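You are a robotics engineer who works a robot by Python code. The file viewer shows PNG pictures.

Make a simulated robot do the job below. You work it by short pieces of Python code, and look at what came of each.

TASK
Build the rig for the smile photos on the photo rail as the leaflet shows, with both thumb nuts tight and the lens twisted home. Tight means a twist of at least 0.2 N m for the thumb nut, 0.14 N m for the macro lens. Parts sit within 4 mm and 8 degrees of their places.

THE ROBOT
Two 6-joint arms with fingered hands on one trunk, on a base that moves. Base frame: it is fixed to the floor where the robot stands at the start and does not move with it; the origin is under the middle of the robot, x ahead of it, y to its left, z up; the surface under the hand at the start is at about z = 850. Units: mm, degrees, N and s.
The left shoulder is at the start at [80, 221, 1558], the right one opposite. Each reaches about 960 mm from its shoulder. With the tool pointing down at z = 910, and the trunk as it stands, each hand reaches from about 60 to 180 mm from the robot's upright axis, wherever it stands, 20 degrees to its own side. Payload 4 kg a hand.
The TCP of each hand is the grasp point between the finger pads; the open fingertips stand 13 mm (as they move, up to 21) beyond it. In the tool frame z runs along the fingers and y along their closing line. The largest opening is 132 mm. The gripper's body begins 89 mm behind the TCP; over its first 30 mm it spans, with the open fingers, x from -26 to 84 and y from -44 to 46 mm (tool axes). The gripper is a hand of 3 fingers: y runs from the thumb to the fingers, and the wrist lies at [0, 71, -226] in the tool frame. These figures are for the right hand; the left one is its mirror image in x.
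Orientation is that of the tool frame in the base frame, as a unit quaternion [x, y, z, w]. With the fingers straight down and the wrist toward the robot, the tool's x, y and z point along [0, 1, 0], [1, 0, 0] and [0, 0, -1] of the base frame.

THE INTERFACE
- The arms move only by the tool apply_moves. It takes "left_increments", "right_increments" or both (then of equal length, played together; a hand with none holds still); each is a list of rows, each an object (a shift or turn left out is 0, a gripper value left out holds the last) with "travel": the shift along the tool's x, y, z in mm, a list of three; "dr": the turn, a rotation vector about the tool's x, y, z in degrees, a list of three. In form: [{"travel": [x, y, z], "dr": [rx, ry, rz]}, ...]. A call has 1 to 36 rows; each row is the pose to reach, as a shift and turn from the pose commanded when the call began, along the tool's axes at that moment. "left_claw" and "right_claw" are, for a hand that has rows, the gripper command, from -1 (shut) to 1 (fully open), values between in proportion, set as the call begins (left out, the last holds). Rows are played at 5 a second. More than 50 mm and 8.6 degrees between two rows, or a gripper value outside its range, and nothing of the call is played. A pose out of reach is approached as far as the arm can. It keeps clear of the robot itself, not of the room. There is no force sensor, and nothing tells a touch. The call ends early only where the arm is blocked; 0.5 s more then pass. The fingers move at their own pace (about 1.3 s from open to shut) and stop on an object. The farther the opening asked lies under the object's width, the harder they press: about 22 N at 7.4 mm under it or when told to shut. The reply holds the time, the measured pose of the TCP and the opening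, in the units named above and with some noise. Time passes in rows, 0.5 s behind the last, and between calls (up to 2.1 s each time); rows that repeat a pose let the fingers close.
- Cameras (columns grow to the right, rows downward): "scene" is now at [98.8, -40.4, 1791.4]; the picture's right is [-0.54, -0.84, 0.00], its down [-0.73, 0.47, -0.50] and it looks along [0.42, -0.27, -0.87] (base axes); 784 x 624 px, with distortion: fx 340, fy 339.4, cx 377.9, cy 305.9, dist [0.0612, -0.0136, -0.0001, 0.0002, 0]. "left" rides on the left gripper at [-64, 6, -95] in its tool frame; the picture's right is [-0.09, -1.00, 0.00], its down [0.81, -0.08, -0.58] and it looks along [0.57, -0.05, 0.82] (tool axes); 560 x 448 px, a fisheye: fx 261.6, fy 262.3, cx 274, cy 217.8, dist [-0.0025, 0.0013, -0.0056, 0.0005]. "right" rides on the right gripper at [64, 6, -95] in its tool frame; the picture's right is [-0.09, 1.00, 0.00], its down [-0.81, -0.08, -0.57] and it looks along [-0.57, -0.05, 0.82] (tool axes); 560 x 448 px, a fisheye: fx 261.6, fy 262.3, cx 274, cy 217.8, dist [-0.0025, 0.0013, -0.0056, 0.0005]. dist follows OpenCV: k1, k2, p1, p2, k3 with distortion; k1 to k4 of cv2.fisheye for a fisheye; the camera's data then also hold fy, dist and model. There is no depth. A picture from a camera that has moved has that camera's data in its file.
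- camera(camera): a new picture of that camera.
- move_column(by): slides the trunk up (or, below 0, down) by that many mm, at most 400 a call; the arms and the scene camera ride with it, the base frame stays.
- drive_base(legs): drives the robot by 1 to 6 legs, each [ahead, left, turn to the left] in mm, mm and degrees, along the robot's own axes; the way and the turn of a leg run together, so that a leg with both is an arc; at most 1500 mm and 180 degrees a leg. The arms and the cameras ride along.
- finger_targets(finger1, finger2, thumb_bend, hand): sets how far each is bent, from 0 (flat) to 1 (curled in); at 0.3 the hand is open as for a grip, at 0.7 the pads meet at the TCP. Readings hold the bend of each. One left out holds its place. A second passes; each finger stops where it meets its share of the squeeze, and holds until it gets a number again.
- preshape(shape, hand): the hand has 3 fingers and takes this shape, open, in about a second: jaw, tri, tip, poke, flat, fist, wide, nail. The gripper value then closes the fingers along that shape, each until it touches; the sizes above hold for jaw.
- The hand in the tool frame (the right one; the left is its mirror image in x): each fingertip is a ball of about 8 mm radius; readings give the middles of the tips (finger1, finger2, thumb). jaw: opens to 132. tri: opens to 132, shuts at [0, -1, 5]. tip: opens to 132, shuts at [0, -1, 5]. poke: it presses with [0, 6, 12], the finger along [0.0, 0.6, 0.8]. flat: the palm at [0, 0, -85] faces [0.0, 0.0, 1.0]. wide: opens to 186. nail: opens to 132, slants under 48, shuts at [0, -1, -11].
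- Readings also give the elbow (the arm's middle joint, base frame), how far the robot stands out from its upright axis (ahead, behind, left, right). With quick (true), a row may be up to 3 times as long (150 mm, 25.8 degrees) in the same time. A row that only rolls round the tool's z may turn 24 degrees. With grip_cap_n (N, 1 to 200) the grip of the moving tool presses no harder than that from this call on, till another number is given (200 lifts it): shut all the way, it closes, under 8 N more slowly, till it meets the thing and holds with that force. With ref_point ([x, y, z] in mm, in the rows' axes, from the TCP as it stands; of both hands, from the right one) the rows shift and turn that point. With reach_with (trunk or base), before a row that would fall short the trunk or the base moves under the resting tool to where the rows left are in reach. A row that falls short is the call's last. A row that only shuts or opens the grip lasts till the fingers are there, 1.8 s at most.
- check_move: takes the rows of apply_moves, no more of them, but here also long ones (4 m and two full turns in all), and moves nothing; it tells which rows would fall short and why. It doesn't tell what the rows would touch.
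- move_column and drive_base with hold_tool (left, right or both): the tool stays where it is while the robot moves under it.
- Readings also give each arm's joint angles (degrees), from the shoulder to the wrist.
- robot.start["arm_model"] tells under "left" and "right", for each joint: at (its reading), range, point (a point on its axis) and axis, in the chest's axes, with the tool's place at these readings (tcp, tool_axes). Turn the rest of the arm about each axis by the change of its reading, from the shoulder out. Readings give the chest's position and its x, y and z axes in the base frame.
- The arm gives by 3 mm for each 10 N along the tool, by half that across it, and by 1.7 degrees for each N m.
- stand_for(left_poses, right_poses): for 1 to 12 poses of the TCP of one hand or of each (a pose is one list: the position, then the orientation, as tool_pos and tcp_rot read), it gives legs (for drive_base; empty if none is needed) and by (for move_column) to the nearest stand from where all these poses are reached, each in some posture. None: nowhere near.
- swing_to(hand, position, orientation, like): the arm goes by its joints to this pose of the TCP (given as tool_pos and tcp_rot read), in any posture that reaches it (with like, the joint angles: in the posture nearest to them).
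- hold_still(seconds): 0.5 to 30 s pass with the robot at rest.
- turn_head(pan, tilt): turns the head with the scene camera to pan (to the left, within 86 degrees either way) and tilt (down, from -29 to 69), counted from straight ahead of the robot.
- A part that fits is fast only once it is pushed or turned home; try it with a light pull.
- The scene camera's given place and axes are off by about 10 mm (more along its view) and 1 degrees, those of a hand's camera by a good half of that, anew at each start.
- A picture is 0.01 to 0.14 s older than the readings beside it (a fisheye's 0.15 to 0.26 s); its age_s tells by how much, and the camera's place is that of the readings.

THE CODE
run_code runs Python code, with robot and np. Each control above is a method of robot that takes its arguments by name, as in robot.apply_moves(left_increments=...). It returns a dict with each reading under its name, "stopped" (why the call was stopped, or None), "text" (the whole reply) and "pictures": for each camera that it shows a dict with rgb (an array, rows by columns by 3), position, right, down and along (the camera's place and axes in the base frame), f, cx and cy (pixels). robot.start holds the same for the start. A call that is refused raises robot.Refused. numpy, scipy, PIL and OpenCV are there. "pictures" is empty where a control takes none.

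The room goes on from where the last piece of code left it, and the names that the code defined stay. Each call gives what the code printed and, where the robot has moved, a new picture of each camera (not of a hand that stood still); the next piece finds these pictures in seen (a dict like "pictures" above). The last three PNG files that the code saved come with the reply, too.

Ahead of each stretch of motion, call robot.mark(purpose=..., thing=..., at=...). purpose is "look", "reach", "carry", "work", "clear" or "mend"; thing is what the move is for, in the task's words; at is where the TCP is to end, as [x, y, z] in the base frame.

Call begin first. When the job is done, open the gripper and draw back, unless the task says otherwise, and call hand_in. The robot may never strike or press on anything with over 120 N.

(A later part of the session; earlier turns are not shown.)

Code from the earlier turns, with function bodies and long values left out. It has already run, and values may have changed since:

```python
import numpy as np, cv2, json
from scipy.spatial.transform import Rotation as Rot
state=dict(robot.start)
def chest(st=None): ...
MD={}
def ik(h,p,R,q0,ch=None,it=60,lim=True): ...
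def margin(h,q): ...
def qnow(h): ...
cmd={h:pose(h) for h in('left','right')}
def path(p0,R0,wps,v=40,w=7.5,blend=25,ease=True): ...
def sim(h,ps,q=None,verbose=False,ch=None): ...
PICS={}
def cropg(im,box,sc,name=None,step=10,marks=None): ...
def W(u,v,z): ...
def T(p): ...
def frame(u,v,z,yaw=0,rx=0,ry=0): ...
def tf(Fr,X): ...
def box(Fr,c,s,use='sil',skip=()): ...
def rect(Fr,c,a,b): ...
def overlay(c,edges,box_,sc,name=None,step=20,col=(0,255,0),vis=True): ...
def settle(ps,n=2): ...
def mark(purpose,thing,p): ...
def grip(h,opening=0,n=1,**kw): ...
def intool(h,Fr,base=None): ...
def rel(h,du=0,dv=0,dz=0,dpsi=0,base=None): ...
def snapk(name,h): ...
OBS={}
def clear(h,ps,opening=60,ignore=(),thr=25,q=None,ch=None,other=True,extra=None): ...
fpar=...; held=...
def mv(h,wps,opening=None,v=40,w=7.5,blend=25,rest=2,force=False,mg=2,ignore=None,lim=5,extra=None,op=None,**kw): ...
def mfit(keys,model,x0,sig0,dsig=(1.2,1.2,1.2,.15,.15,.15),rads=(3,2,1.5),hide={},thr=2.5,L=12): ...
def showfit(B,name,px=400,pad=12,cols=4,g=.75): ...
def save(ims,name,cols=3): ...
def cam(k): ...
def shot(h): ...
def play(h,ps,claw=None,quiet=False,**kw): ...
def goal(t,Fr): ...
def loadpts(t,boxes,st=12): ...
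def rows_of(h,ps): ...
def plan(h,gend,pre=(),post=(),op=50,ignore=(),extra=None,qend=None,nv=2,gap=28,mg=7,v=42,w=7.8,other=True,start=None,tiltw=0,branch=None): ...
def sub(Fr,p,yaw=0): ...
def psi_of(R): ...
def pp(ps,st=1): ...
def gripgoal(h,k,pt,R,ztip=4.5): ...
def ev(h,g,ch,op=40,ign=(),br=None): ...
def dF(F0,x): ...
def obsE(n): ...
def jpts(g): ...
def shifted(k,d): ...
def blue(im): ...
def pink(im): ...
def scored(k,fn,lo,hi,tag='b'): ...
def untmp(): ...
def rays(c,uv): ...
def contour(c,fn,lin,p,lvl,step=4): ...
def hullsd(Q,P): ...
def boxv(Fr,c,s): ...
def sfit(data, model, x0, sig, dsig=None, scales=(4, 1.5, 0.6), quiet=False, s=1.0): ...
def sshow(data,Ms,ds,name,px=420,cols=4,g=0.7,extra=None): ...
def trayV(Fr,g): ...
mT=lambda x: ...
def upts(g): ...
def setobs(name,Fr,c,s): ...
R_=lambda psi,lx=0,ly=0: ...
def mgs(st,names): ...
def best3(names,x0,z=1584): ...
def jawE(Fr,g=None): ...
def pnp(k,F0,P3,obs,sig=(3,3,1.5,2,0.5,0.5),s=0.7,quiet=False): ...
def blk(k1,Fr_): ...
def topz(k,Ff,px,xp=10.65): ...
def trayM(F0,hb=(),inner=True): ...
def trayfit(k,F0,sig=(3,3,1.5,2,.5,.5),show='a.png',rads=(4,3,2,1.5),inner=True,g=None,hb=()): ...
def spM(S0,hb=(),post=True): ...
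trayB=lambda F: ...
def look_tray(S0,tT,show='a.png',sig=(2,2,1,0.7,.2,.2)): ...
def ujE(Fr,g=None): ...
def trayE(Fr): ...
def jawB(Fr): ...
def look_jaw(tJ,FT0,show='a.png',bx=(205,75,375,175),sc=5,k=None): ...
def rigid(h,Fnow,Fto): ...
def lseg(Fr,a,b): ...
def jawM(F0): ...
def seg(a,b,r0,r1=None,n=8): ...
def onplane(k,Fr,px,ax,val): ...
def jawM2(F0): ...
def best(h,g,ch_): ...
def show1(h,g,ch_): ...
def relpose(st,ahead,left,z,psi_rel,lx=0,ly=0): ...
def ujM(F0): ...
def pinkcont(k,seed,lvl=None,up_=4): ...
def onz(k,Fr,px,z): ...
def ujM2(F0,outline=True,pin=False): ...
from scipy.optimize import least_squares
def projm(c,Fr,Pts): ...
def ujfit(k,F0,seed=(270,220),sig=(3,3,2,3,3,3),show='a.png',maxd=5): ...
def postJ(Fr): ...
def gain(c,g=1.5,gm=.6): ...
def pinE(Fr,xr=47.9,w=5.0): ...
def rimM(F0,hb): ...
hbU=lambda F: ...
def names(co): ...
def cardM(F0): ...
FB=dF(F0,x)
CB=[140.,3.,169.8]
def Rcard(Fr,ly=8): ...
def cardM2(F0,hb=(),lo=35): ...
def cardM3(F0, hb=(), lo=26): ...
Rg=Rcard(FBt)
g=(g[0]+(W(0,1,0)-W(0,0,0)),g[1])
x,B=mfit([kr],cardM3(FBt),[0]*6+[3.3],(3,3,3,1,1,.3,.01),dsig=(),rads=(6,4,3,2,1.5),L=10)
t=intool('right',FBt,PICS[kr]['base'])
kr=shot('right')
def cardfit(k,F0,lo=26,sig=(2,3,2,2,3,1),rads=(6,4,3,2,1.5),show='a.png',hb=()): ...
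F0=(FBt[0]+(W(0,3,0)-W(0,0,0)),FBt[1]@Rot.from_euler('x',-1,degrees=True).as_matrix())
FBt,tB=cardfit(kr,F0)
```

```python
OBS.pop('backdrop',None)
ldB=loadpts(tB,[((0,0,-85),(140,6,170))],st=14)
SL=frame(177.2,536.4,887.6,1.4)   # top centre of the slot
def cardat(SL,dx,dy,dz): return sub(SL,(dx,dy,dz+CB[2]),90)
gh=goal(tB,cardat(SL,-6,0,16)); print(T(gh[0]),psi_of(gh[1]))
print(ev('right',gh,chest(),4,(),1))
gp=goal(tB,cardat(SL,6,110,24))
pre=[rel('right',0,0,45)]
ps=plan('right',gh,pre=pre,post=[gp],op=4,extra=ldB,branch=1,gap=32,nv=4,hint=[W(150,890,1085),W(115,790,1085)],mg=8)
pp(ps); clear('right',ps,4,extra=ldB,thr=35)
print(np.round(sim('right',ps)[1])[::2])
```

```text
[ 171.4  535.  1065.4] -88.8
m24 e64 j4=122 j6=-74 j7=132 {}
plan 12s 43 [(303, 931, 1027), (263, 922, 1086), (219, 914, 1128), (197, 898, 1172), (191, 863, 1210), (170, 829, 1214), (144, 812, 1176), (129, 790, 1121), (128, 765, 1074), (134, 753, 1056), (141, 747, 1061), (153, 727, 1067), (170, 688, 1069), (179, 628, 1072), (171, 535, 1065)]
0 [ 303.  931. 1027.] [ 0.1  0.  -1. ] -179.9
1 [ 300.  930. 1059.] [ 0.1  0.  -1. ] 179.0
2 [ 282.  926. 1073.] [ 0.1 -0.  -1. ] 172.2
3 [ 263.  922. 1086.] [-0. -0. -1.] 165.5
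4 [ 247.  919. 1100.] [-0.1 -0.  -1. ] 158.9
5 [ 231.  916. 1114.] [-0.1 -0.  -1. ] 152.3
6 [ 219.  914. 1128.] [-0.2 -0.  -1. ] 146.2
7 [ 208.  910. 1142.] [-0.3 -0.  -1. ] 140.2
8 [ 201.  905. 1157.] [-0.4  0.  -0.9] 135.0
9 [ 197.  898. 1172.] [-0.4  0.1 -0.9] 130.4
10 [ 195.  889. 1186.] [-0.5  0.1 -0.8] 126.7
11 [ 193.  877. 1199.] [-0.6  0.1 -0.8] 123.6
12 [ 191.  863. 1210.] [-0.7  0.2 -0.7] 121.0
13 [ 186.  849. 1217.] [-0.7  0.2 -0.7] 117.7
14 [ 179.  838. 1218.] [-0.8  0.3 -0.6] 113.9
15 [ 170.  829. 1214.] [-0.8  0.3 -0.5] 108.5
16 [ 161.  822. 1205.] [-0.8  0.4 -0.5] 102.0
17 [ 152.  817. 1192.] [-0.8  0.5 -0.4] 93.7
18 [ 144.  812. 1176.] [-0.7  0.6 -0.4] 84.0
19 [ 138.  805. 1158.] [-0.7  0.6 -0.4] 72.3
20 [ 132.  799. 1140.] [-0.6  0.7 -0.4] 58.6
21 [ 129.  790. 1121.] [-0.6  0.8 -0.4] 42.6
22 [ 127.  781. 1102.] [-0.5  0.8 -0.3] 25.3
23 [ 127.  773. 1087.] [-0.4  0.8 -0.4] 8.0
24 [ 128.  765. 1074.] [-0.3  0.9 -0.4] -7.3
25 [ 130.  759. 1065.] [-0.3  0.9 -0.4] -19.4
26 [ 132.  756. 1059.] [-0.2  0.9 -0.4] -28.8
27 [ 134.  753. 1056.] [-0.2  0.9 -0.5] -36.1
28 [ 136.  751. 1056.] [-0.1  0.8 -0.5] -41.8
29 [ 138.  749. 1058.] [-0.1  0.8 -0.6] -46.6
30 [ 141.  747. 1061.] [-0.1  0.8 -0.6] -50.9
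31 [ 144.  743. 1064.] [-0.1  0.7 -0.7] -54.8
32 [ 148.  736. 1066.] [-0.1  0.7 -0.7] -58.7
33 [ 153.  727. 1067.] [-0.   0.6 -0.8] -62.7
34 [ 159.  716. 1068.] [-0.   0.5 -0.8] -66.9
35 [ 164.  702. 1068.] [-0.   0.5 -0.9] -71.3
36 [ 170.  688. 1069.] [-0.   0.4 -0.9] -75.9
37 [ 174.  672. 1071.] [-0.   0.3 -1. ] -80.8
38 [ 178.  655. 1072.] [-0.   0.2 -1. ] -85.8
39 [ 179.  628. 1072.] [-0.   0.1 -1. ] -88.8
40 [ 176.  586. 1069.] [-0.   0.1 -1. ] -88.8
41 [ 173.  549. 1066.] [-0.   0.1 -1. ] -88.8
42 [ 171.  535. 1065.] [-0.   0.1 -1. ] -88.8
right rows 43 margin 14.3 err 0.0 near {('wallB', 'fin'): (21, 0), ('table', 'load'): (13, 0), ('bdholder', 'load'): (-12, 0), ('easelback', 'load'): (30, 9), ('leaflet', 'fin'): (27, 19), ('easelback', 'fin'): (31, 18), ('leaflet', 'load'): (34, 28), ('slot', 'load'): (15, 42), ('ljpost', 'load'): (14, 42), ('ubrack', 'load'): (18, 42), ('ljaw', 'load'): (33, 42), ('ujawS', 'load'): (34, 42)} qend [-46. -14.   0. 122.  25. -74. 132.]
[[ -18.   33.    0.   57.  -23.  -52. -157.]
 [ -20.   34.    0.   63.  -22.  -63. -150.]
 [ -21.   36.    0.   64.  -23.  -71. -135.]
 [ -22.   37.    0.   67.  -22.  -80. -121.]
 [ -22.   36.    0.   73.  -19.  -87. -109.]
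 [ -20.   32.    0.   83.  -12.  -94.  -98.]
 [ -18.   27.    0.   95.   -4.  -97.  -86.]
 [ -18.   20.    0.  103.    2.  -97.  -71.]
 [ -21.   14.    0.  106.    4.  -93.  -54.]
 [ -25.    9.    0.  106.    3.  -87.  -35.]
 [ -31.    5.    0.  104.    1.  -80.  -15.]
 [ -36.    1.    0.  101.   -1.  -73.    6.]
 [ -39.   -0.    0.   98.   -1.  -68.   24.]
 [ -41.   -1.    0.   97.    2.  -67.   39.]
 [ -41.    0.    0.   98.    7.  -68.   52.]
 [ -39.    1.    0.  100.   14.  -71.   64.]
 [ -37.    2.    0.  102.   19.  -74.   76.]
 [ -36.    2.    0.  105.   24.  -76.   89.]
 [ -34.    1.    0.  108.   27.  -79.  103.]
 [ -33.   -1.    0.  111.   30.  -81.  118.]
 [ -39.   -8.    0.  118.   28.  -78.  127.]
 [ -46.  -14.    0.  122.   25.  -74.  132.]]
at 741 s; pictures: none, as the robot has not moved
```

```python
from scipy.interpolate import CubicSpline
ch=chest(); sh=T(ch[0]+ch[1]@MD['right']['pt'][0]); print(sh)
Rs=cmd['right'][1]; p0=T(cmd['right'][0])
def Rz_(a): return Rot.from_euler('z',a,degrees=True).as_matrix()
N=37
S=np.linspace(0,1,N+1)[1:]
knots=np.array([[p0[0],p0[1],p0[2]+42],[215,912,1056],[140,870,1045],[112,800,1035],[125,735,1048],[160,685,1064],[183,640,1072]])
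cs=CubicSpline([0,.18,.36,.53,.70,.86,1],knots,bc_type='natural')
dpsi=(psi_of(gp[1])-psi_of(Rs))%360-360; print(dpsi)
Rcorr=Rot.from_matrix(gp[1]@(Rz_(dpsi)@Rs).T).as_rotvec()
def posek(s,ln):
    p=cs(s); d=W(*p)-W(*sh); d[2]=0; d/=np.linalg.norm(d); ax=np.cross(d,[0,0,1.])
    return W(*p), Rot.from_rotvec(ax*np.radians(ln)).as_matrix()@Rot.from_rotvec(Rcorr*s).as_matrix()@Rz_(dpsi*s)@Rs
q=qnow('right'); need=[]
for s in S:
    for ln in range(0,70,2):
        q1,e=ik('right',*posek(s,ln),q,ch)
        if e<0.5 and margin('right',q1)>=8: break
    need.append(ln); q=q1
print(need)
```

```text
[ 452.2  306.1 1689.8]
-268.9
[0, 0, 0, 0, 0, 0, 4, 6, 10, 12, 14, 16, 16, 18, 16, 18, 14, 12, 30, 32, 4, 32, 32, 30, 28, 24, 22, 16, 12, 6, 0, 0, 0, 0, 0, 0, 0]
at 741 s; pictures: none, as the robot has not moved
```

```python
def lprof(s,A=34,a=0.10,b=0.55,c=0.93):
    if s<=a or s>=c: return 0.
    return A*np.sin(np.pi/2*(s-a)/(b-a))**1.3 if s<b else A*np.sin(np.pi/2*(c-s)/(c-b))**1.6
mid=[posek(s,lprof(s)) for s in np.linspace(0,1,60)]
wps=mid+[gh]
ps=path(*cmd['right'],wps,v=30,w=7.8,blend=6)
pp(ps[::2]); clear('right',ps[2:],4,extra=ldB,thr=35)
qs=np.array(sim('right',ps)[1]); print(qs[:,5].round()); print(qs[:,4].round()); print(qs[:,6].round())
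```

```text
0 [ 303.  931. 1023.] [ 0.1  0.  -1. ] -179.9
1 [ 291.  929. 1055.] [ 0.1  0.  -1. ] 173.7
2 [ 263.  924. 1056.] [ 0.1 -0.  -1. ] 158.2
3 [ 235.  918. 1057.] [ 0.1 -0.  -1. ] 143.0
4 [ 209.  910. 1056.] [ 0.1  0.  -1. ] 128.1
5 [ 185.  901. 1053.] [-0.   0.1 -1. ] 113.8
6 [ 162.  888. 1050.] [-0.1  0.2 -1. ] 100.2
7 [ 143.  873. 1046.] [-0.2  0.2 -1. ] 87.2
8 [ 128.  853. 1041.] [-0.3  0.3 -0.9] 74.1
9 [ 118.  830. 1037.] [-0.3  0.3 -0.9] 59.3
10 [ 113.  806. 1035.] [-0.4  0.3 -0.8] 42.3
11 [ 112.  782. 1036.] [-0.4  0.4 -0.8] 24.2
12 [ 115.  760. 1041.] [-0.4  0.3 -0.8] 7.7
13 [ 122.  741. 1046.] [-0.4  0.3 -0.9] -6.3
14 [ 132.  723. 1052.] [-0.3  0.3 -0.9] -19.1
15 [ 144.  707. 1057.] [-0.3  0.2 -0.9] -32.0
16 [ 156.  691. 1062.] [-0.2  0.2 -1. ] -45.7
17 [ 167.  674. 1066.] [-0.1  0.1 -1. ] -60.4
18 [ 176.  656. 1070.] [-0.1  0.1 -1. ] -75.8
19 [ 182.  631. 1071.] [-0.   0.1 -1. ] -88.8
20 [ 175.  572. 1068.] [-0.   0.1 -1. ] -88.8
21 [ 171.  535. 1065.] [-0.   0.1 -1. ] -88.8
right rows 41 margin 8.2 err 0.0 near {('wallB', 'fin'): (22, 0), ('bdholder', 'load'): (16, 0), ('easelback', 'hand'): (19, 8), ('wallB', 'load'): (13, 10), ('table', 'load'): (22, 11), ('easelback', 'load'): (25, 8), ('easelback', 'fin'): (34, 13), ('leaflet', 'arm'): (29, 18), ('easelback', 'arm'): (33, 18), ('leaflet', 'fin'): (27, 29), ('slot', 'load'): (15, 40), ('ljpost', 'load'): (14, 40), ('ubrack', 'load'): (18, 40), ('ljaw', 'load'): (33, 40), ('ujawS', 'load'): (34, 40)} qend [-46. -14.   0. 122.  25. -74. 132.]
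[ -52.  -56.  -59.  -63.  -66.  -70.  -73.  -76.  -79.  -82.  -85.  -88.  -91.  -93.  -96.  -98. -100. -101. -102. -103. -104. -105. -105. -105. -106. -106. -107. -107.
 -107. -106. -105. -104. -102. -100.  -97.  -93.  -89.  -84.  -81.  -79.  -77.  -75.  -74.]
[-23. -21. -27. -32. -37. -40. -43. -44. -44. -44. -42. -40. -37. -33. -30. -25. -20. -15. -10.  -5.   1.   7.  12.  17.  23.  27.  31.  35.  38.  41.  43.  44.  44.
  44.  42.  40.  38.  34.  31.  29.  27.  25.  25.]
[-156. -159. -150. -139. -129. -119. -109. -100.  -91.  -83.  -75.  -68.  -62.  -55.  -49.  -43.  -37.  -30.  -24.  -18.  -12.   -6.    1.    8.   15.   22.   30.   38.
   46.   54.   62.   71.   79.   87.   95.  102.  109.  116.  122.  125.  128.  131.  132.]
at 741 s; pictures: none, as the robot has not moved
```

```python
knots=np.array([[p0[0],p0[1],p0[2]+42],[205,906,1058],[122,852,1050],[98,785,1040],[118,730,1050],[158,688,1064],[184,660,1072]])
cs=CubicSpline([0,.18,.36,.53,.70,.86,1],knots,bc_type='natural')
mid=[posek(s,lprof(s,34,0.12)) for s in np.linspace(0,1,60)]
ps=path(*cmd['right'],[rel('right',0,0,30)]+mid,v=24,w=7.8,blend=4)
pp(ps[:6]); pp(ps[-2:]); clear('right',ps[3:],4,extra=ldB,thr=35)
qs=np.array(sim('right',ps)[1]); print(qs[:,5].round())
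```

```text
0 [ 303.  931. 1021.] [ 0.1  0.  -1. ] -179.9
1 [ 303.  931. 1042.] [ 0.1  0.  -1. ] -179.9
2 [ 296.  929. 1055.] [ 0.1  0.  -1. ] 176.5
3 [ 280.  926. 1056.] [ 0.1  0.  -1. ] 168.8
4 [ 265.  923. 1057.] [ 0.1 -0.  -1. ] 161.1
5 [ 249.  920. 1058.] [ 0.1 -0.  -1. ] 153.4
0 [ 182.  662. 1072.] [-0.   0.1 -1. ] -86.2
1 [ 184.  660. 1072.] [-0.   0.1 -1. ] -88.8
right rows 37 margin 8.3 err 0.0 near {('wallB', 'fin'): (25, 0), ('bdholder', 'load'): (17, 0), ('easelback', 'hand'): (26, 6), ('easelback', 'load'): (21, 6), ('wallB', 'load'): (31, 9), ('table', 'load'): (27, 10), ('leaflet', 'fin'): (30, 29), ('slot', 'load'): (21, 34)} qend [-31.   1.   0. 110.  32. -82. 120.]
[ -51.  -55.  -58.  -62.  -65.  -69.  -72.  -76.  -79.  -82.  -85.  -89.  -92.  -95.  -97. -100. -102. -103. -104. -105. -105. -105. -106. -106. -106. -106. -107. -107.
 -106. -106. -105. -104. -102. -101.  -98.  -95.  -92.  -87.  -83.  -82.]
at 741 s; pictures: none, as the robot has not moved
```

```python
mark('carry','backdrop',W(177,536,1030))
r=play('right',settle(path(*cmd['right'],[rel('right',0,0,42)],v=14),1))
kr=shot('right'); print(state['right_fingertips'])
Fc,tB=cardfit(kr,held(kr,tB),lo=0)
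```

```text
right t 742.7 pos [ 785.4 -585.1 1053.3] d_cmd [ 1.   0.5 -1.7] rot_err [-0.  -0.2  0.1] w 0.0 stopped None q [ -18.6   31.2    0.    63.7  -21.2  -57.4 -159.2]
R318
[[12.6, 8.3, 5.6], [-12.1, 8.0, 5.3], [-0.3, -8.1, 4.3]]
n,med px [(134, 0.17)]
x [-0.2 -0.7  0.4  0.8  0.2 -0.4  3.3]
sd [0.2 0.1 0.3 0.1 0.1 0.3 0. ]
top [ 303.   930.1 1062.2    1.2    0.4   -0.2] grip pt in hand [0.7 0.6 3.7] up in hand [ 0.1 -0.  -1. ] x in hand [ 1.  -0.   0.1] bottom [303.4 931.3 892.4]
at 743 s; pictures: scene, right, a.png
```

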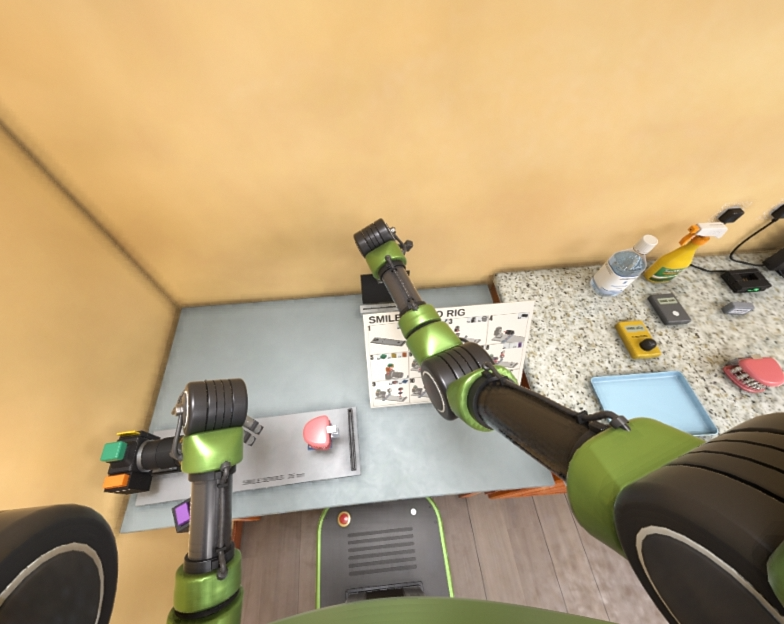

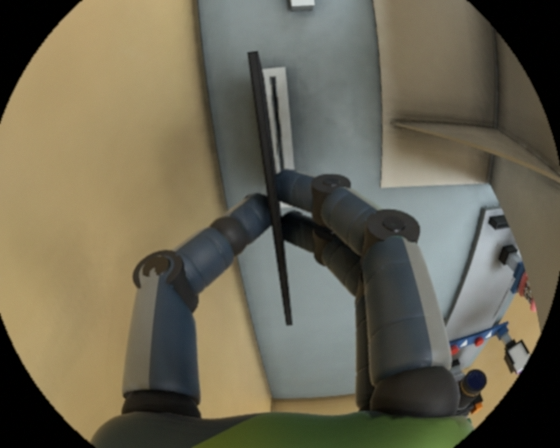

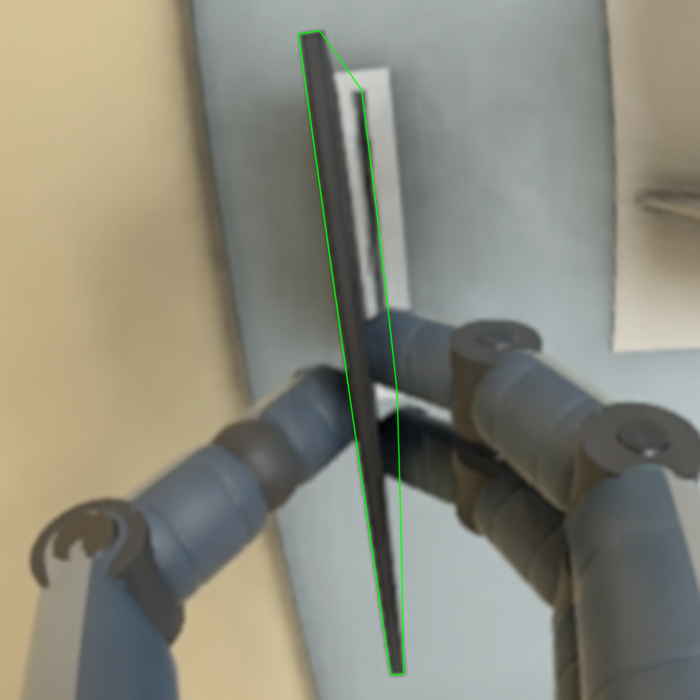

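```python
kl=shot('left')
F0=(Fc[0],Fc[1]@Rot.from_euler('x',3.2,degrees=True).as_matrix())
def cardtop(F0):
    def m(x):
        Fr=dF(F0,x); w,t,hh=CB
        return box(Fr,(0,0,-x[6]/2),(w,3.3,x[6]),'sil'),[]
    return m
x,B=mfit([kr,kl],cardtop(F0),[0]*6+[169.8],(1,1,1,1,2,1,3),dsig=(.7,.7,.7,.1,.1,.1),rads=(3,2,1.5),L=10)
Fc=dF(F0,x); print(fpar(Fc),T(tf(Fc,np.array([0,0,-x[6]]))))
showfit(B,'a.png',700,cols=2)
```

```text
L319
n,med px [(160, 0.12), (47, 0.07)]
x [  0.1  -0.    0.5   0.    0.2  -0.5 168.3]
sd [0.6 0.6 0.6 0.1 0.1 0.3 1.5]
view shifts {'R318': [0.3, 0.0, -0.1], 'L319': [-0.3, -0.0, -0.1]}
[ 303.1  930.1 1062.6    1.2    3.8   -0.6] [304.7 941.3 894.7]
at 743 s; pictures: a.png
```

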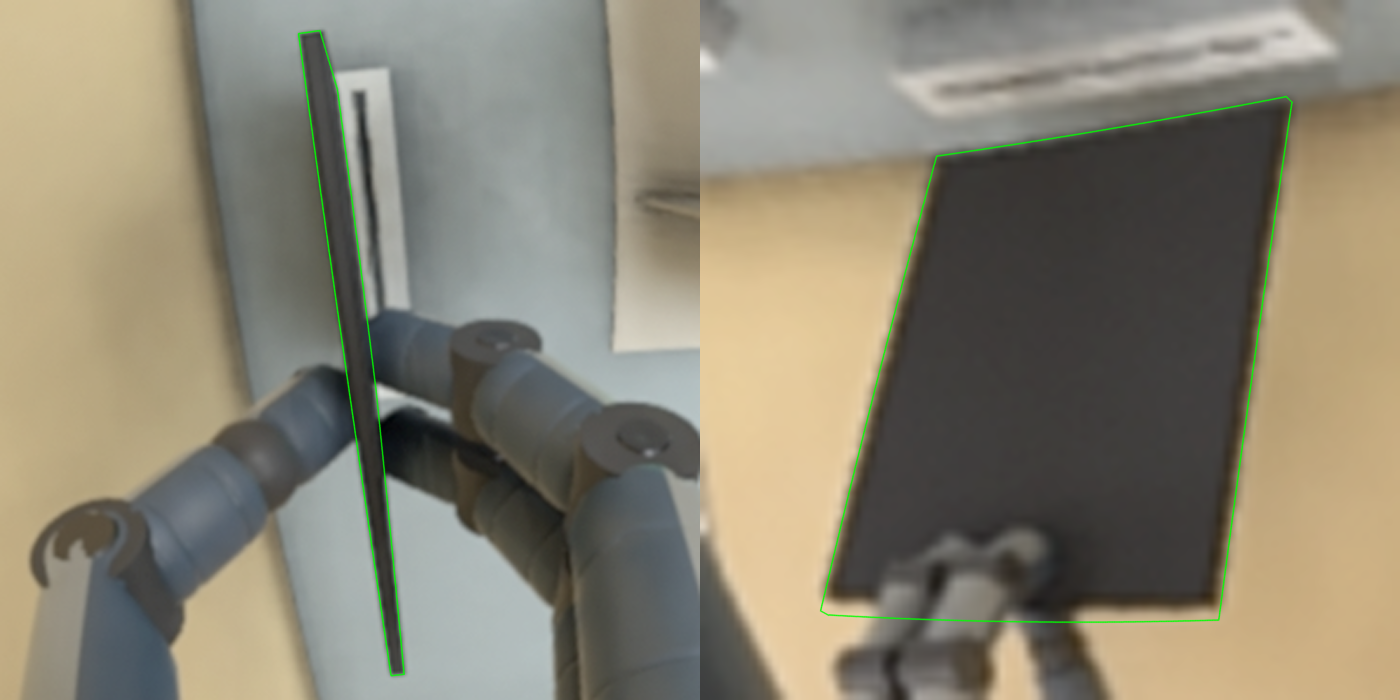

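```python
tB=intool('right',Fc,PICS[kr]['base']); CB[2]=166.
ldB=loadpts(tB,[((0,0,-84),(140,6,168))],st=14)
gp=goal(tB,cardat(SL,6,124,26)); print(T(gp[0]),psi_of(gp[1]),gp[1][:,2].round(3))
Rs=cmd['right'][1]; p0=T(cmd['right'][0])
dpsi=(psi_of(gp[1])-psi_of(Rs))%360-360
Rcorr=Rot.from_matrix(gp[1]@(Rz_(dpsi)@Rs).T).as_rotvec()
knots=np.array([p0,[205,903,1059],[122,850,1051],[98,785,1041],[118,730,1050],[158,688,1064],T(gp[0])])
cs=CubicSpline([0,.18,.36,.53,.70,.86,1],knots,bc_type='natural')
mid=[posek(s,lprof(s,34,0.12)) for s in np.linspace(0,1,60)[1:]]
ps=path(*cmd['right'],mid,v=30,w=8.45,blend=4)
print(len(ps)); clear('right',ps,4,extra=ldB,thr=35)
rw=rows_of('right',ps); print(max(np.linalg.norm(Rot.from_matrix(ps[i][1].T@ps[i+1][1]).as_rotvec())*57.3 for i in range(len(ps)-1)))
```

```text
[ 180.1  659.2 1070.7] -89.5 [ 0.1 -0.1 -1. ]
35
right rows 35 margin 7.5 err 0.0 near {('wallB', 'fin'): (22, 0), ('bdholder', 'load'): (19, 0), ('easelback', 'hand'): (27, 7), ('easelback', 'load'): (17, 7), ('wallB', 'load'): (34, 8), ('table', 'load'): (29, 12), ('leaflet', 'fin'): (32, 27), ('slot', 'load'): (23, 32)} qend [-33.   2.   0. 108.  28. -84. 123.]
8.430045346876916
at 743 s; pictures: none, as the robot has not moved
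```

```python
r=play('right',ps+[ps[-1]])
kr=shot('right'); kl=shot('left'); print(state['right_fingertips'])
Fc=held(kr,tB)
def slotE(SL): return box(SL,(0,0,-11),(12.2,147.5,22),'all')
save([overlay(gain(cam(kr),1.3,.7),box(Fc,(0,0,-83),(140,3.3,166),'all')+slotE(SL),(200,20,350,340),3,step=20),overlay(gain(cam(kl),1.3,.7),box(Fc,(0,0,-83),(140,3.3,166),'all')+slotE(SL),(60,100,300,420),3,step=20)],'a.png',cols=2)
```

```text
right t 751.0 pos [ 565.9 -383.9 1069.5] d_cmd [-0.8 -1.9 -1.2] rot_err [ 0.2 -0.2  0.1] w 0.0 stopped None q [-33.1   1.6   0.  108.8  28.3 -83.5 123.3]
R320
L321
[[12.6, 8.3, 5.6], [-12.1, 8.0, 5.3], [-0.3, -8.1, 4.3]]
at 751 s; pictures: scene, right, a.png
```

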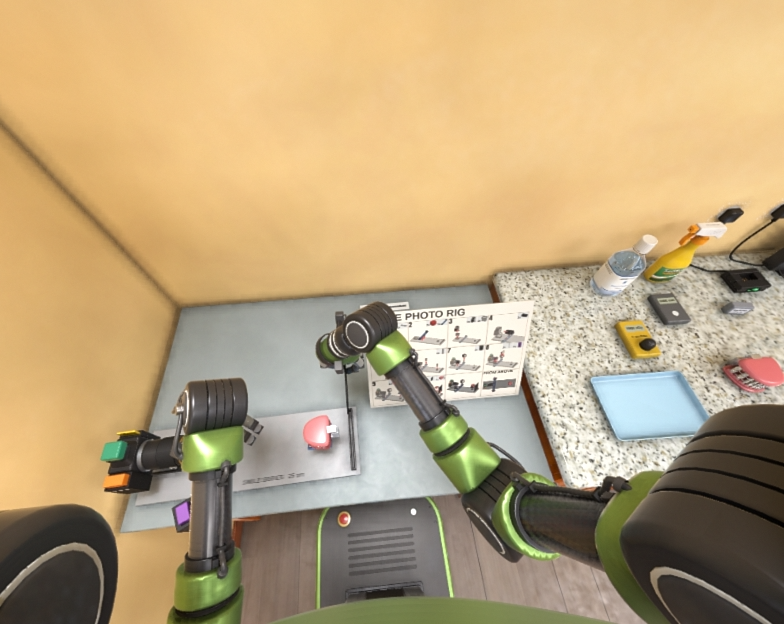

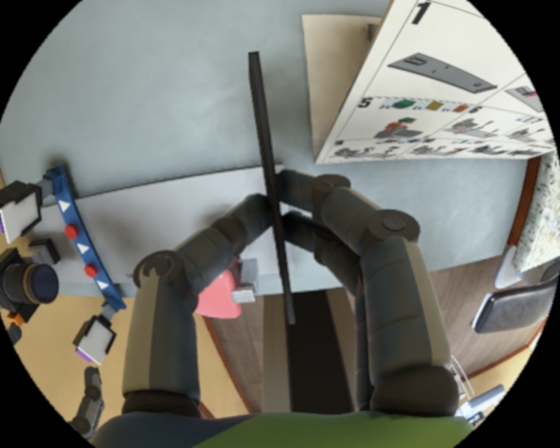

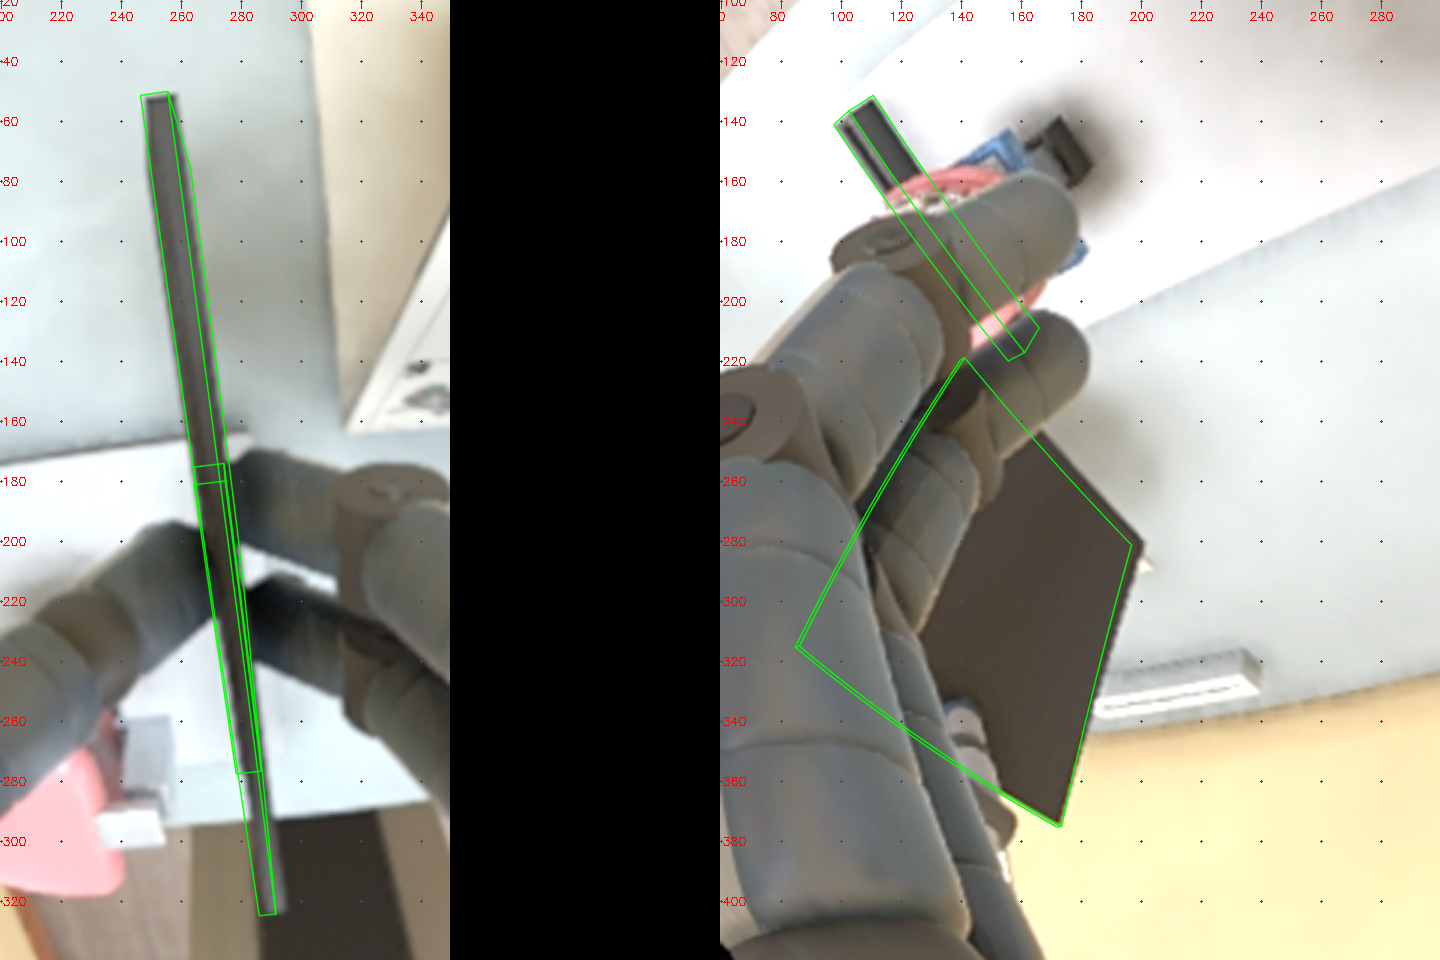

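```python
def cardE(Fr,L=None,t=3.3): 
    L=L or CB[2]; return box(Fr,(0,0,-L/2),(140,t,L),'sil')
def topE(Fr,t=3.3): return rect(Fr,(0,0,0),140,t)
# top edge only, right camera
x,B=mfit([kr],lambda x:(topE(dF(Fc,x)),[]),[0]*6,(2,2,2,2,.01,1.5),dsig=(),rads=(3,2,1.5),L=10)
Fc1=dF(Fc,x); print(fpar(Fc1))
showfit(B,'a.png',600)
# tilt and length from the left camera
c=cam(kl)
for tl in (-3,-2,-1,0,1,2,3):
    F=(Fc1[0],Fc1[1]@Rot.from_euler('x',tl,degrees=True).as_matrix())
    print(tl,[projm(c,F,np.array([[70,0,0.],[70,0,-L]])).round(1).tolist() for L in (166,170)], T(tf(F,np.array([0,0,-166.]))).round(1))
save([cropg(c['rgb'],(150,230,230,390),6)],'b.png')
```

```text
n,med px [(104, 0.21)]
x [-1.1 -0.3  1.9  0.6  0.  -2.4]
sd [0.3 0.1 1.  0.1 0.  0.9]
[ 181.9  658.  1079.9   92.     0.1   -2.4]
-3 [[[171.3, 378.0], [193.6, 287.1]], [[171.3, 378.0], [194.1, 285.4]]] [190.  665.3 914.3]
-2 [[[171.3, 378.0], [194.9, 286.7]], [[171.3, 378.0], [195.4, 284.9]]] [187.1 665.2 914.2]
-1 [[[171.3, 378.0], [196.2, 286.2]], [[171.3, 378.0], [196.8, 284.5]]] [184.2 665.1 914.1]
0 [[[171.3, 378.0], [197.6, 285.8]], [[171.3, 378.0], [198.1, 284.0]]] [181.3 665.  914.1]
1 [[[171.3, 378.0], [198.9, 285.4]], [[171.3, 378.0], [199.5, 283.6]]] [178.4 664.9 914.1]
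2 [[[171.3, 378.0], [200.2, 285.0]], [[171.3, 378.0], [200.8, 283.2]]] [175.5 664.8 914.2]
3 [[[171.3, 378.0], [201.6, 284.7]], [[171.3, 378.0], [202.2, 282.9]]] [172.6 664.7 914.3]
at 751 s; pictures: a.png, b.png
```

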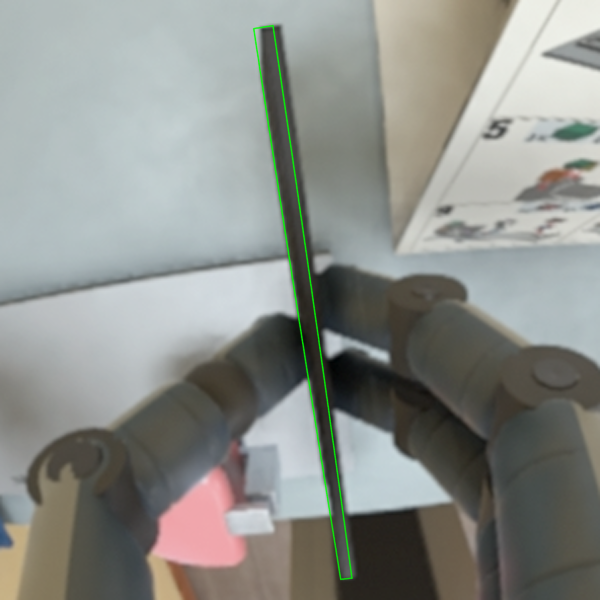

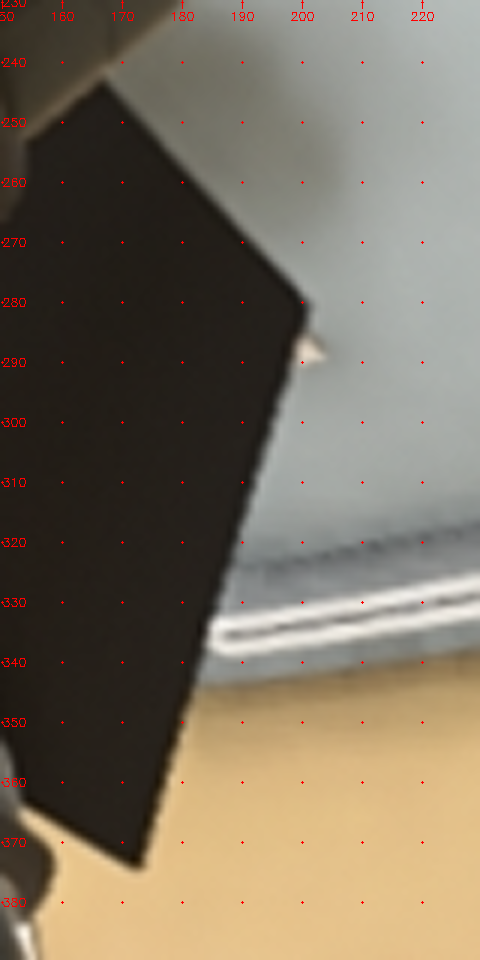

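```python
cr=cam(kr); cl=cam(kl)
def ff(x):
    F=dF(Fc,x); L=x[6]
    r1=(projm(cr,F,np.array([[70,0,0.],[-70,0,0]]))-np.array([[253.3,51.3],[291.6,323.5]])).ravel()/0.4
    F2=(F[0]+x[7:10],F[1])
    r2=(projm(cl,F2,np.array([[70,1.5,0.],[70,1.5,-L]]))-np.array([[173.5,374.7],[201.7,280]])).ravel()/0.5
    q=projm(cl,F2,np.array([[70,1.5,-L],[-10,1.5,-L]])); d=q[1]-q[0]; d/=np.linalg.norm(d)
    return np.r_[r1,r2,x[:3]/np.array([.7,1,.7]),x[3:6]/np.array([2,3,2]),(L-167)/3,x[7:10]/1.0]
r_=least_squares(ff,np.r_[np.zeros(6),166,0,0,0]); print(r_.x.round(1))
F1=dF(Fc,r_.x)
def m(x):
    Fr=dF(F1,x); return cardE(Fr,x[6]),[]
x,B=mfit([kr,kl],m,[0]*6+[r_.x[6]],(1,1,1,1,2,1,3),dsig=(.8,.8,.8,.1,.1,.1),rads=(2,1.5),L=10,hide={kl:[(60,150,166,243),(60,243,153,448)]})
Fc=dF(F1,x); print(fpar(Fc),T(tf(Fc,np.array([0,0,-x[6]]))))
showfit(B,'a.png',700,cols=2)
```

```text
[ -0.4  -1.3  -0.4   0.4   3.5  -0.3 166.4   0.7   0.4  -0.4]
Traceback (most recent call last):
  File "code566", line 13, in <module>
    x,B=mfit([kr,kl],m,[0]*6+[r_.x[6]],(1,1,1,1,2,1,3),dsig=(.8,.8,.8,.1,.1,.1),rads=(2,1.5),L=10,hide={kl:[(60,150,166,243),(60,243,153,448)]})
        ~~~~^^^^^^^^^^^^^^^^^^^^^^^^^^^^^^^^^^^^^^^^^^^^^^^^^^^^^^^^^^^^^^^^^^^^^^^^^^^^^^^^^^^^^^^^^^^^^^^^^^^^^^^^^^^^^^^^^^^^^^^^^^^^^^^^^^^^
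  File "code127", line 8, in mfit
    x0=np.array(x0,float);n=len(x0);cs=[maskout(cam(k),hide.get(k,())) for k in keys];E,Bx=model(x0);V=[Vis(c,E,Bx,L) for c in cs];nd=len(dsig)
                                        ~~~~~~~^^^^^^^^^^^^^^^^^^^^^^^
  File "code59", line 9, in maskout
    uv=np.vstack([proj(c,e[0]+np.linspace(0,1,10)[:,None]*(e[1]-e[0])) for e in E]);uv=uv[np.isfinite(uv).all(1)]
                         ~^^^
TypeError: 'int' object is not subscriptable
at 751 s; pictures: none, as the robot has not moved
```

```python
x,B=mfit([kr,kl],m,[0]*6+[r_.x[6]],(1,1,1,1,2,1,3),dsig=(.8,.8,.8,.1,.1,.1),rads=(2,1.5),L=10)
Fc2=dF(F1,x); print(fpar(Fc2),T(tf(Fc2,np.array([0,0,-x[6]]))))
x,B1=mfit([kr],m,[0]*6+[166.4],(1,1,1,1,2,1,.01),dsig=(),rads=(2,1.5),L=10)
Fc3=dF(F1,x); print(fpar(Fc3),T(tf(Fc3,np.array([0,0,-x[6]]))))
c=gain(cam(kr),1.5,.6)
save([cropg(c['rgb'],(235,40,285,170),8),overlay(c,cardE(Fc3),(235,40,285,170),8,step=10)],'a.png',cols=2)
```

```text
n,med px [(155, 0.11), (58, 0.05)]
x [  0.1  -0.   -0.1   0.    0.6   0.2 163.7]
sd [0.6 0.6 0.6 0.1 0.1 0.2 0.7]
view shifts {'R320': [-0.2, 0.1, -0.3], 'L321': [0.2, -0.1, 0.4]}
[ 182.8  658.8 1077.4   91.9    4.2   -0.1] [171.  658.7 914.1]
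n,med px [(157, 0.09)]
x [ -0.3  -0.1   0.9   0.    0.6  -0.7 166.4]
sd [0.2 0.  0.4 0.  0.  0.3 0. ]
[ 183.   658.5 1078.4   91.9    4.2   -1. ] [170.8 660.9 912.5]
at 751 s; pictures: a.png
```

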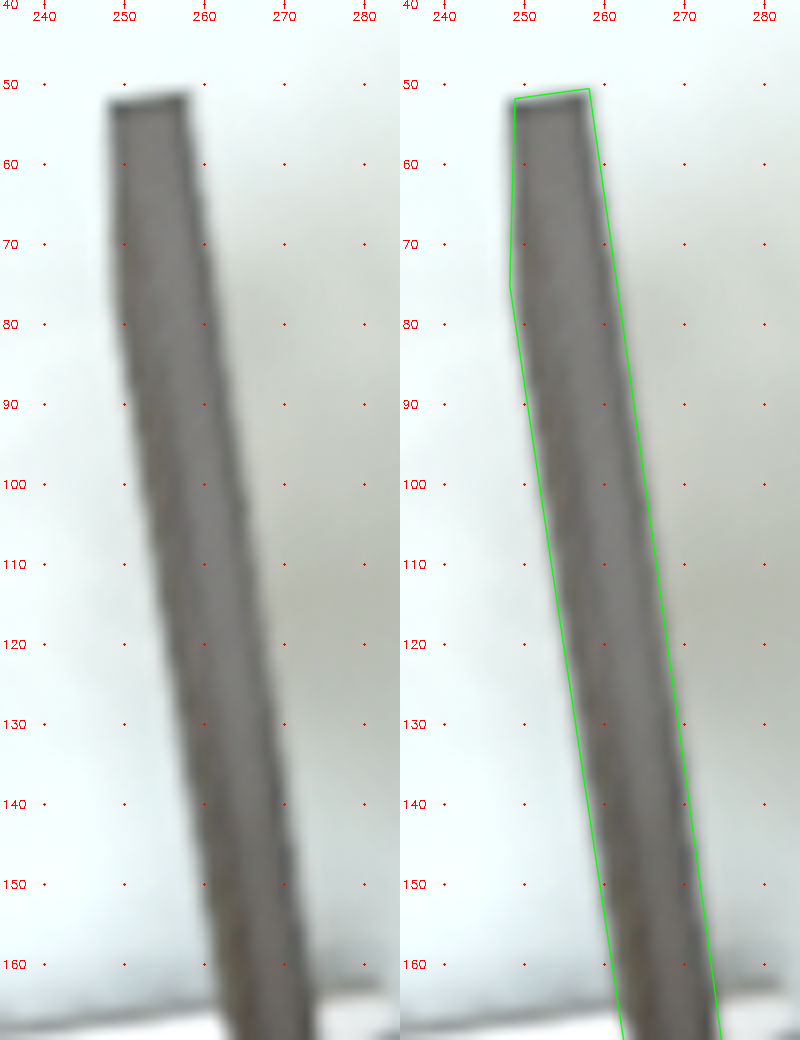

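```python
CB[2]=164.5
tB=intool('right',Fc2,PICS[kr]['base'])
ldB=loadpts(tB,[((0,0,-82),(140,4,165))],st=14)
g1=goal(tB,cardat(SL,10,85,22)); g=goal(tB,cardat(SL,10,0,15)); print(T(g[0]),psi_of(g[1]),g[1][:,2].round(3))
ps=path(*cmd['right'],[g1,g],v=24,w=3,blend=20)
pp(ps); clear('right',ps,4,extra=ldB,thr=35)
r=play('right',settle(ps,3))
kr=shot('right')
def cardfit2(k,F0,sig=(1,1,1,1,1.5,.7),rads=(3,2,1.5)):
    x,B=mfit([k],lambda x:(cardE(dF(F0,x)),[]),[0]*6,sig,dsig=(),rads=rads,L=10)
    return dF(F0,x)
Fc=cardfit2(kr,held(kr,tB)); print(fpar(Fc),T(tf(Fc,np.array([0,0,-CB[2]]))))
c=gain(cam(kr),1.3,.6)
save([cropg(c['rgb'],(222,40,292,180),7),overlay(c,cardE(Fc)+slotE(SL),(222,40,292,180),7,step=10)],'a.png',cols=2)
```

```text
[ 186.5  535.6 1058.7] -89.9 [ 0.1 -0.1 -1. ]
0 [ 181.  652. 1070.] [ 0.1  0.1 -1. ] -89.6
1 [ 183.  632. 1067.] [ 0.1  0.1 -1. ] -89.8
2 [ 185.  609. 1065.] [ 0.1  0.1 -1. ] -89.9
3 [ 185.  586. 1063.] [ 0.1  0.1 -1. ] -89.9
4 [ 186.  563. 1061.] [ 0.1  0.1 -1. ] -89.9
5 [ 186.  543. 1059.] [ 0.1  0.1 -1. ] -89.9
6 [ 186.  536. 1059.] [ 0.1  0.1 -1. ] -89.9
right rows 7 margin 26.1 err 0.0 near {('slot', 'load'): (15, 6), ('ljpost', 'load'): (31, 2)} qend [-48. -11.   0. 121.  18. -80. 136.]
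right t 753.0 pos [ 444.7 -348.1 1055.4] d_cmd [-2.8  0.2 -3.3] rot_err [-0.1  0.2 -0. ] w 1.0 stopped None q [-48.4 -12.    0.  121.2  17.8 -79.5 136.8]
R322
n,med px [(154, 0.22)]
x [-0.1  0.4  1.  -1.2  0.   0.8]
sd [0.2 0.1 0.4 0.  0.  0.3]
[ 187.2  533.7 1064.6   90.1   -0.1    0.9] [187.4 531.2 900.1]
at 753 s; pictures: scene, right, a.png
```

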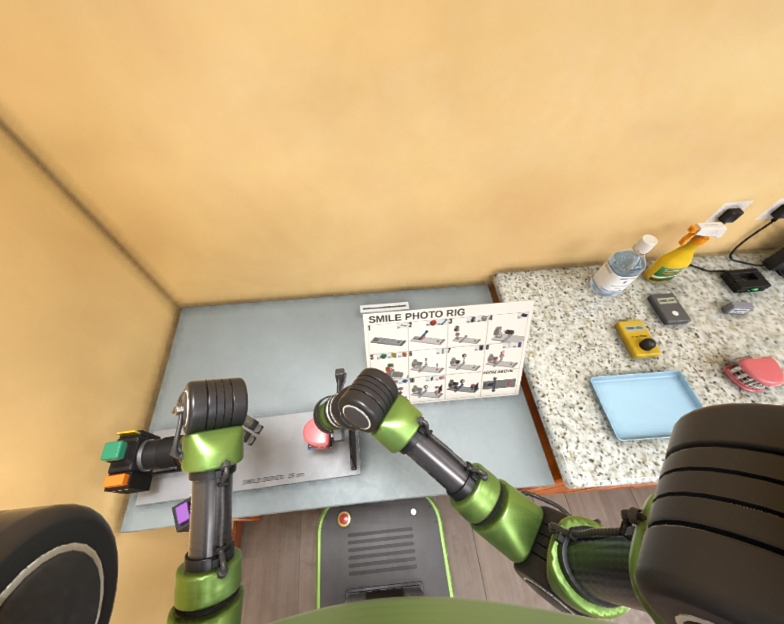

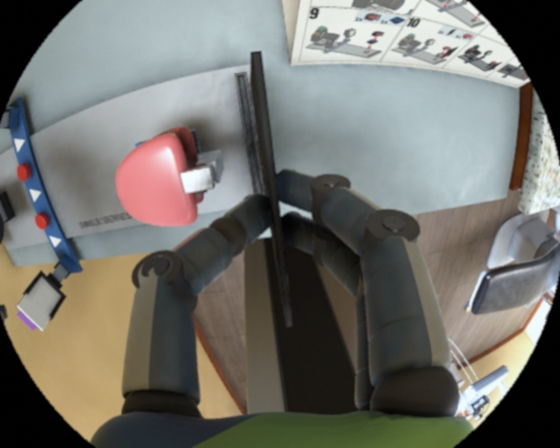

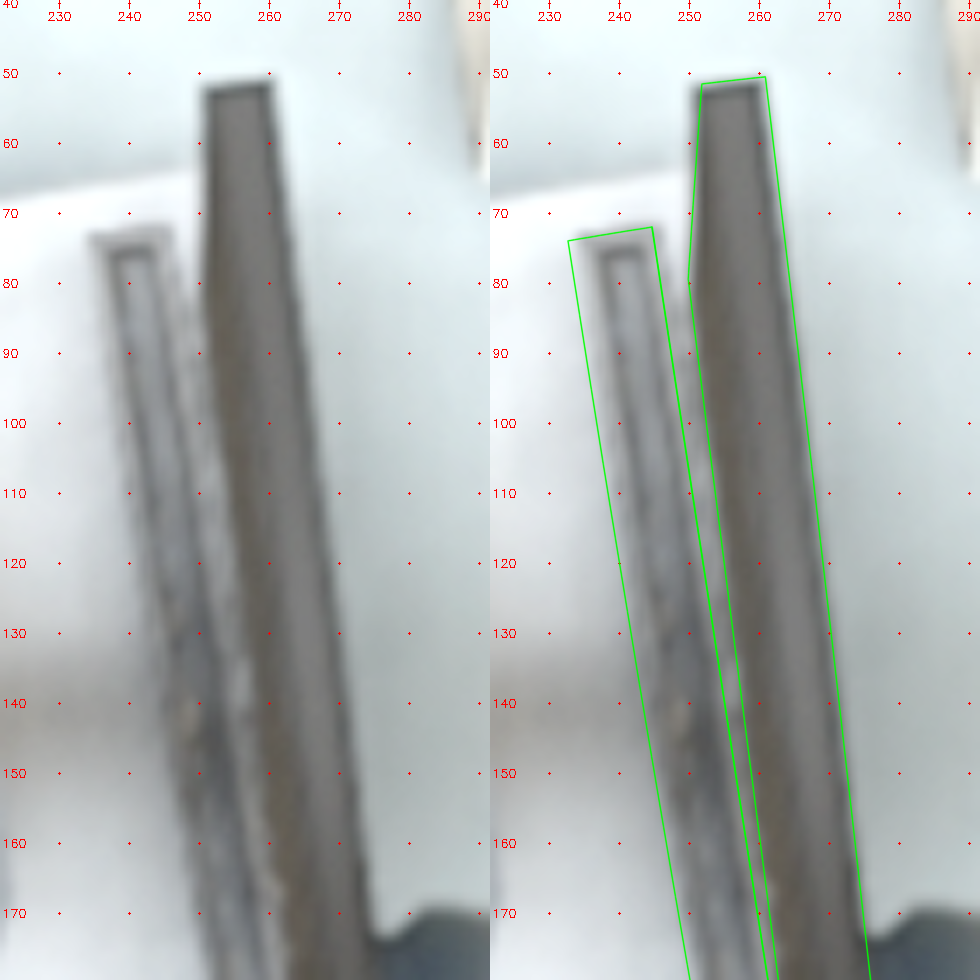

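```python
kl=shot('left'); snapk('S_card','scene')
c=gain(cam(kl),1.2,.7); cs_=cam('S_card')
save([cropg(c['rgb'],(40,110,190,260),6),overlay(c,cardE(Fc)+slotE(SL),(40,110,190,260),6,step=10)],'a.png',cols=2)
save([cam(kl)['rgb']],'b.png')
```

```text
L323
at 753 s; pictures: a.png, b.png
```

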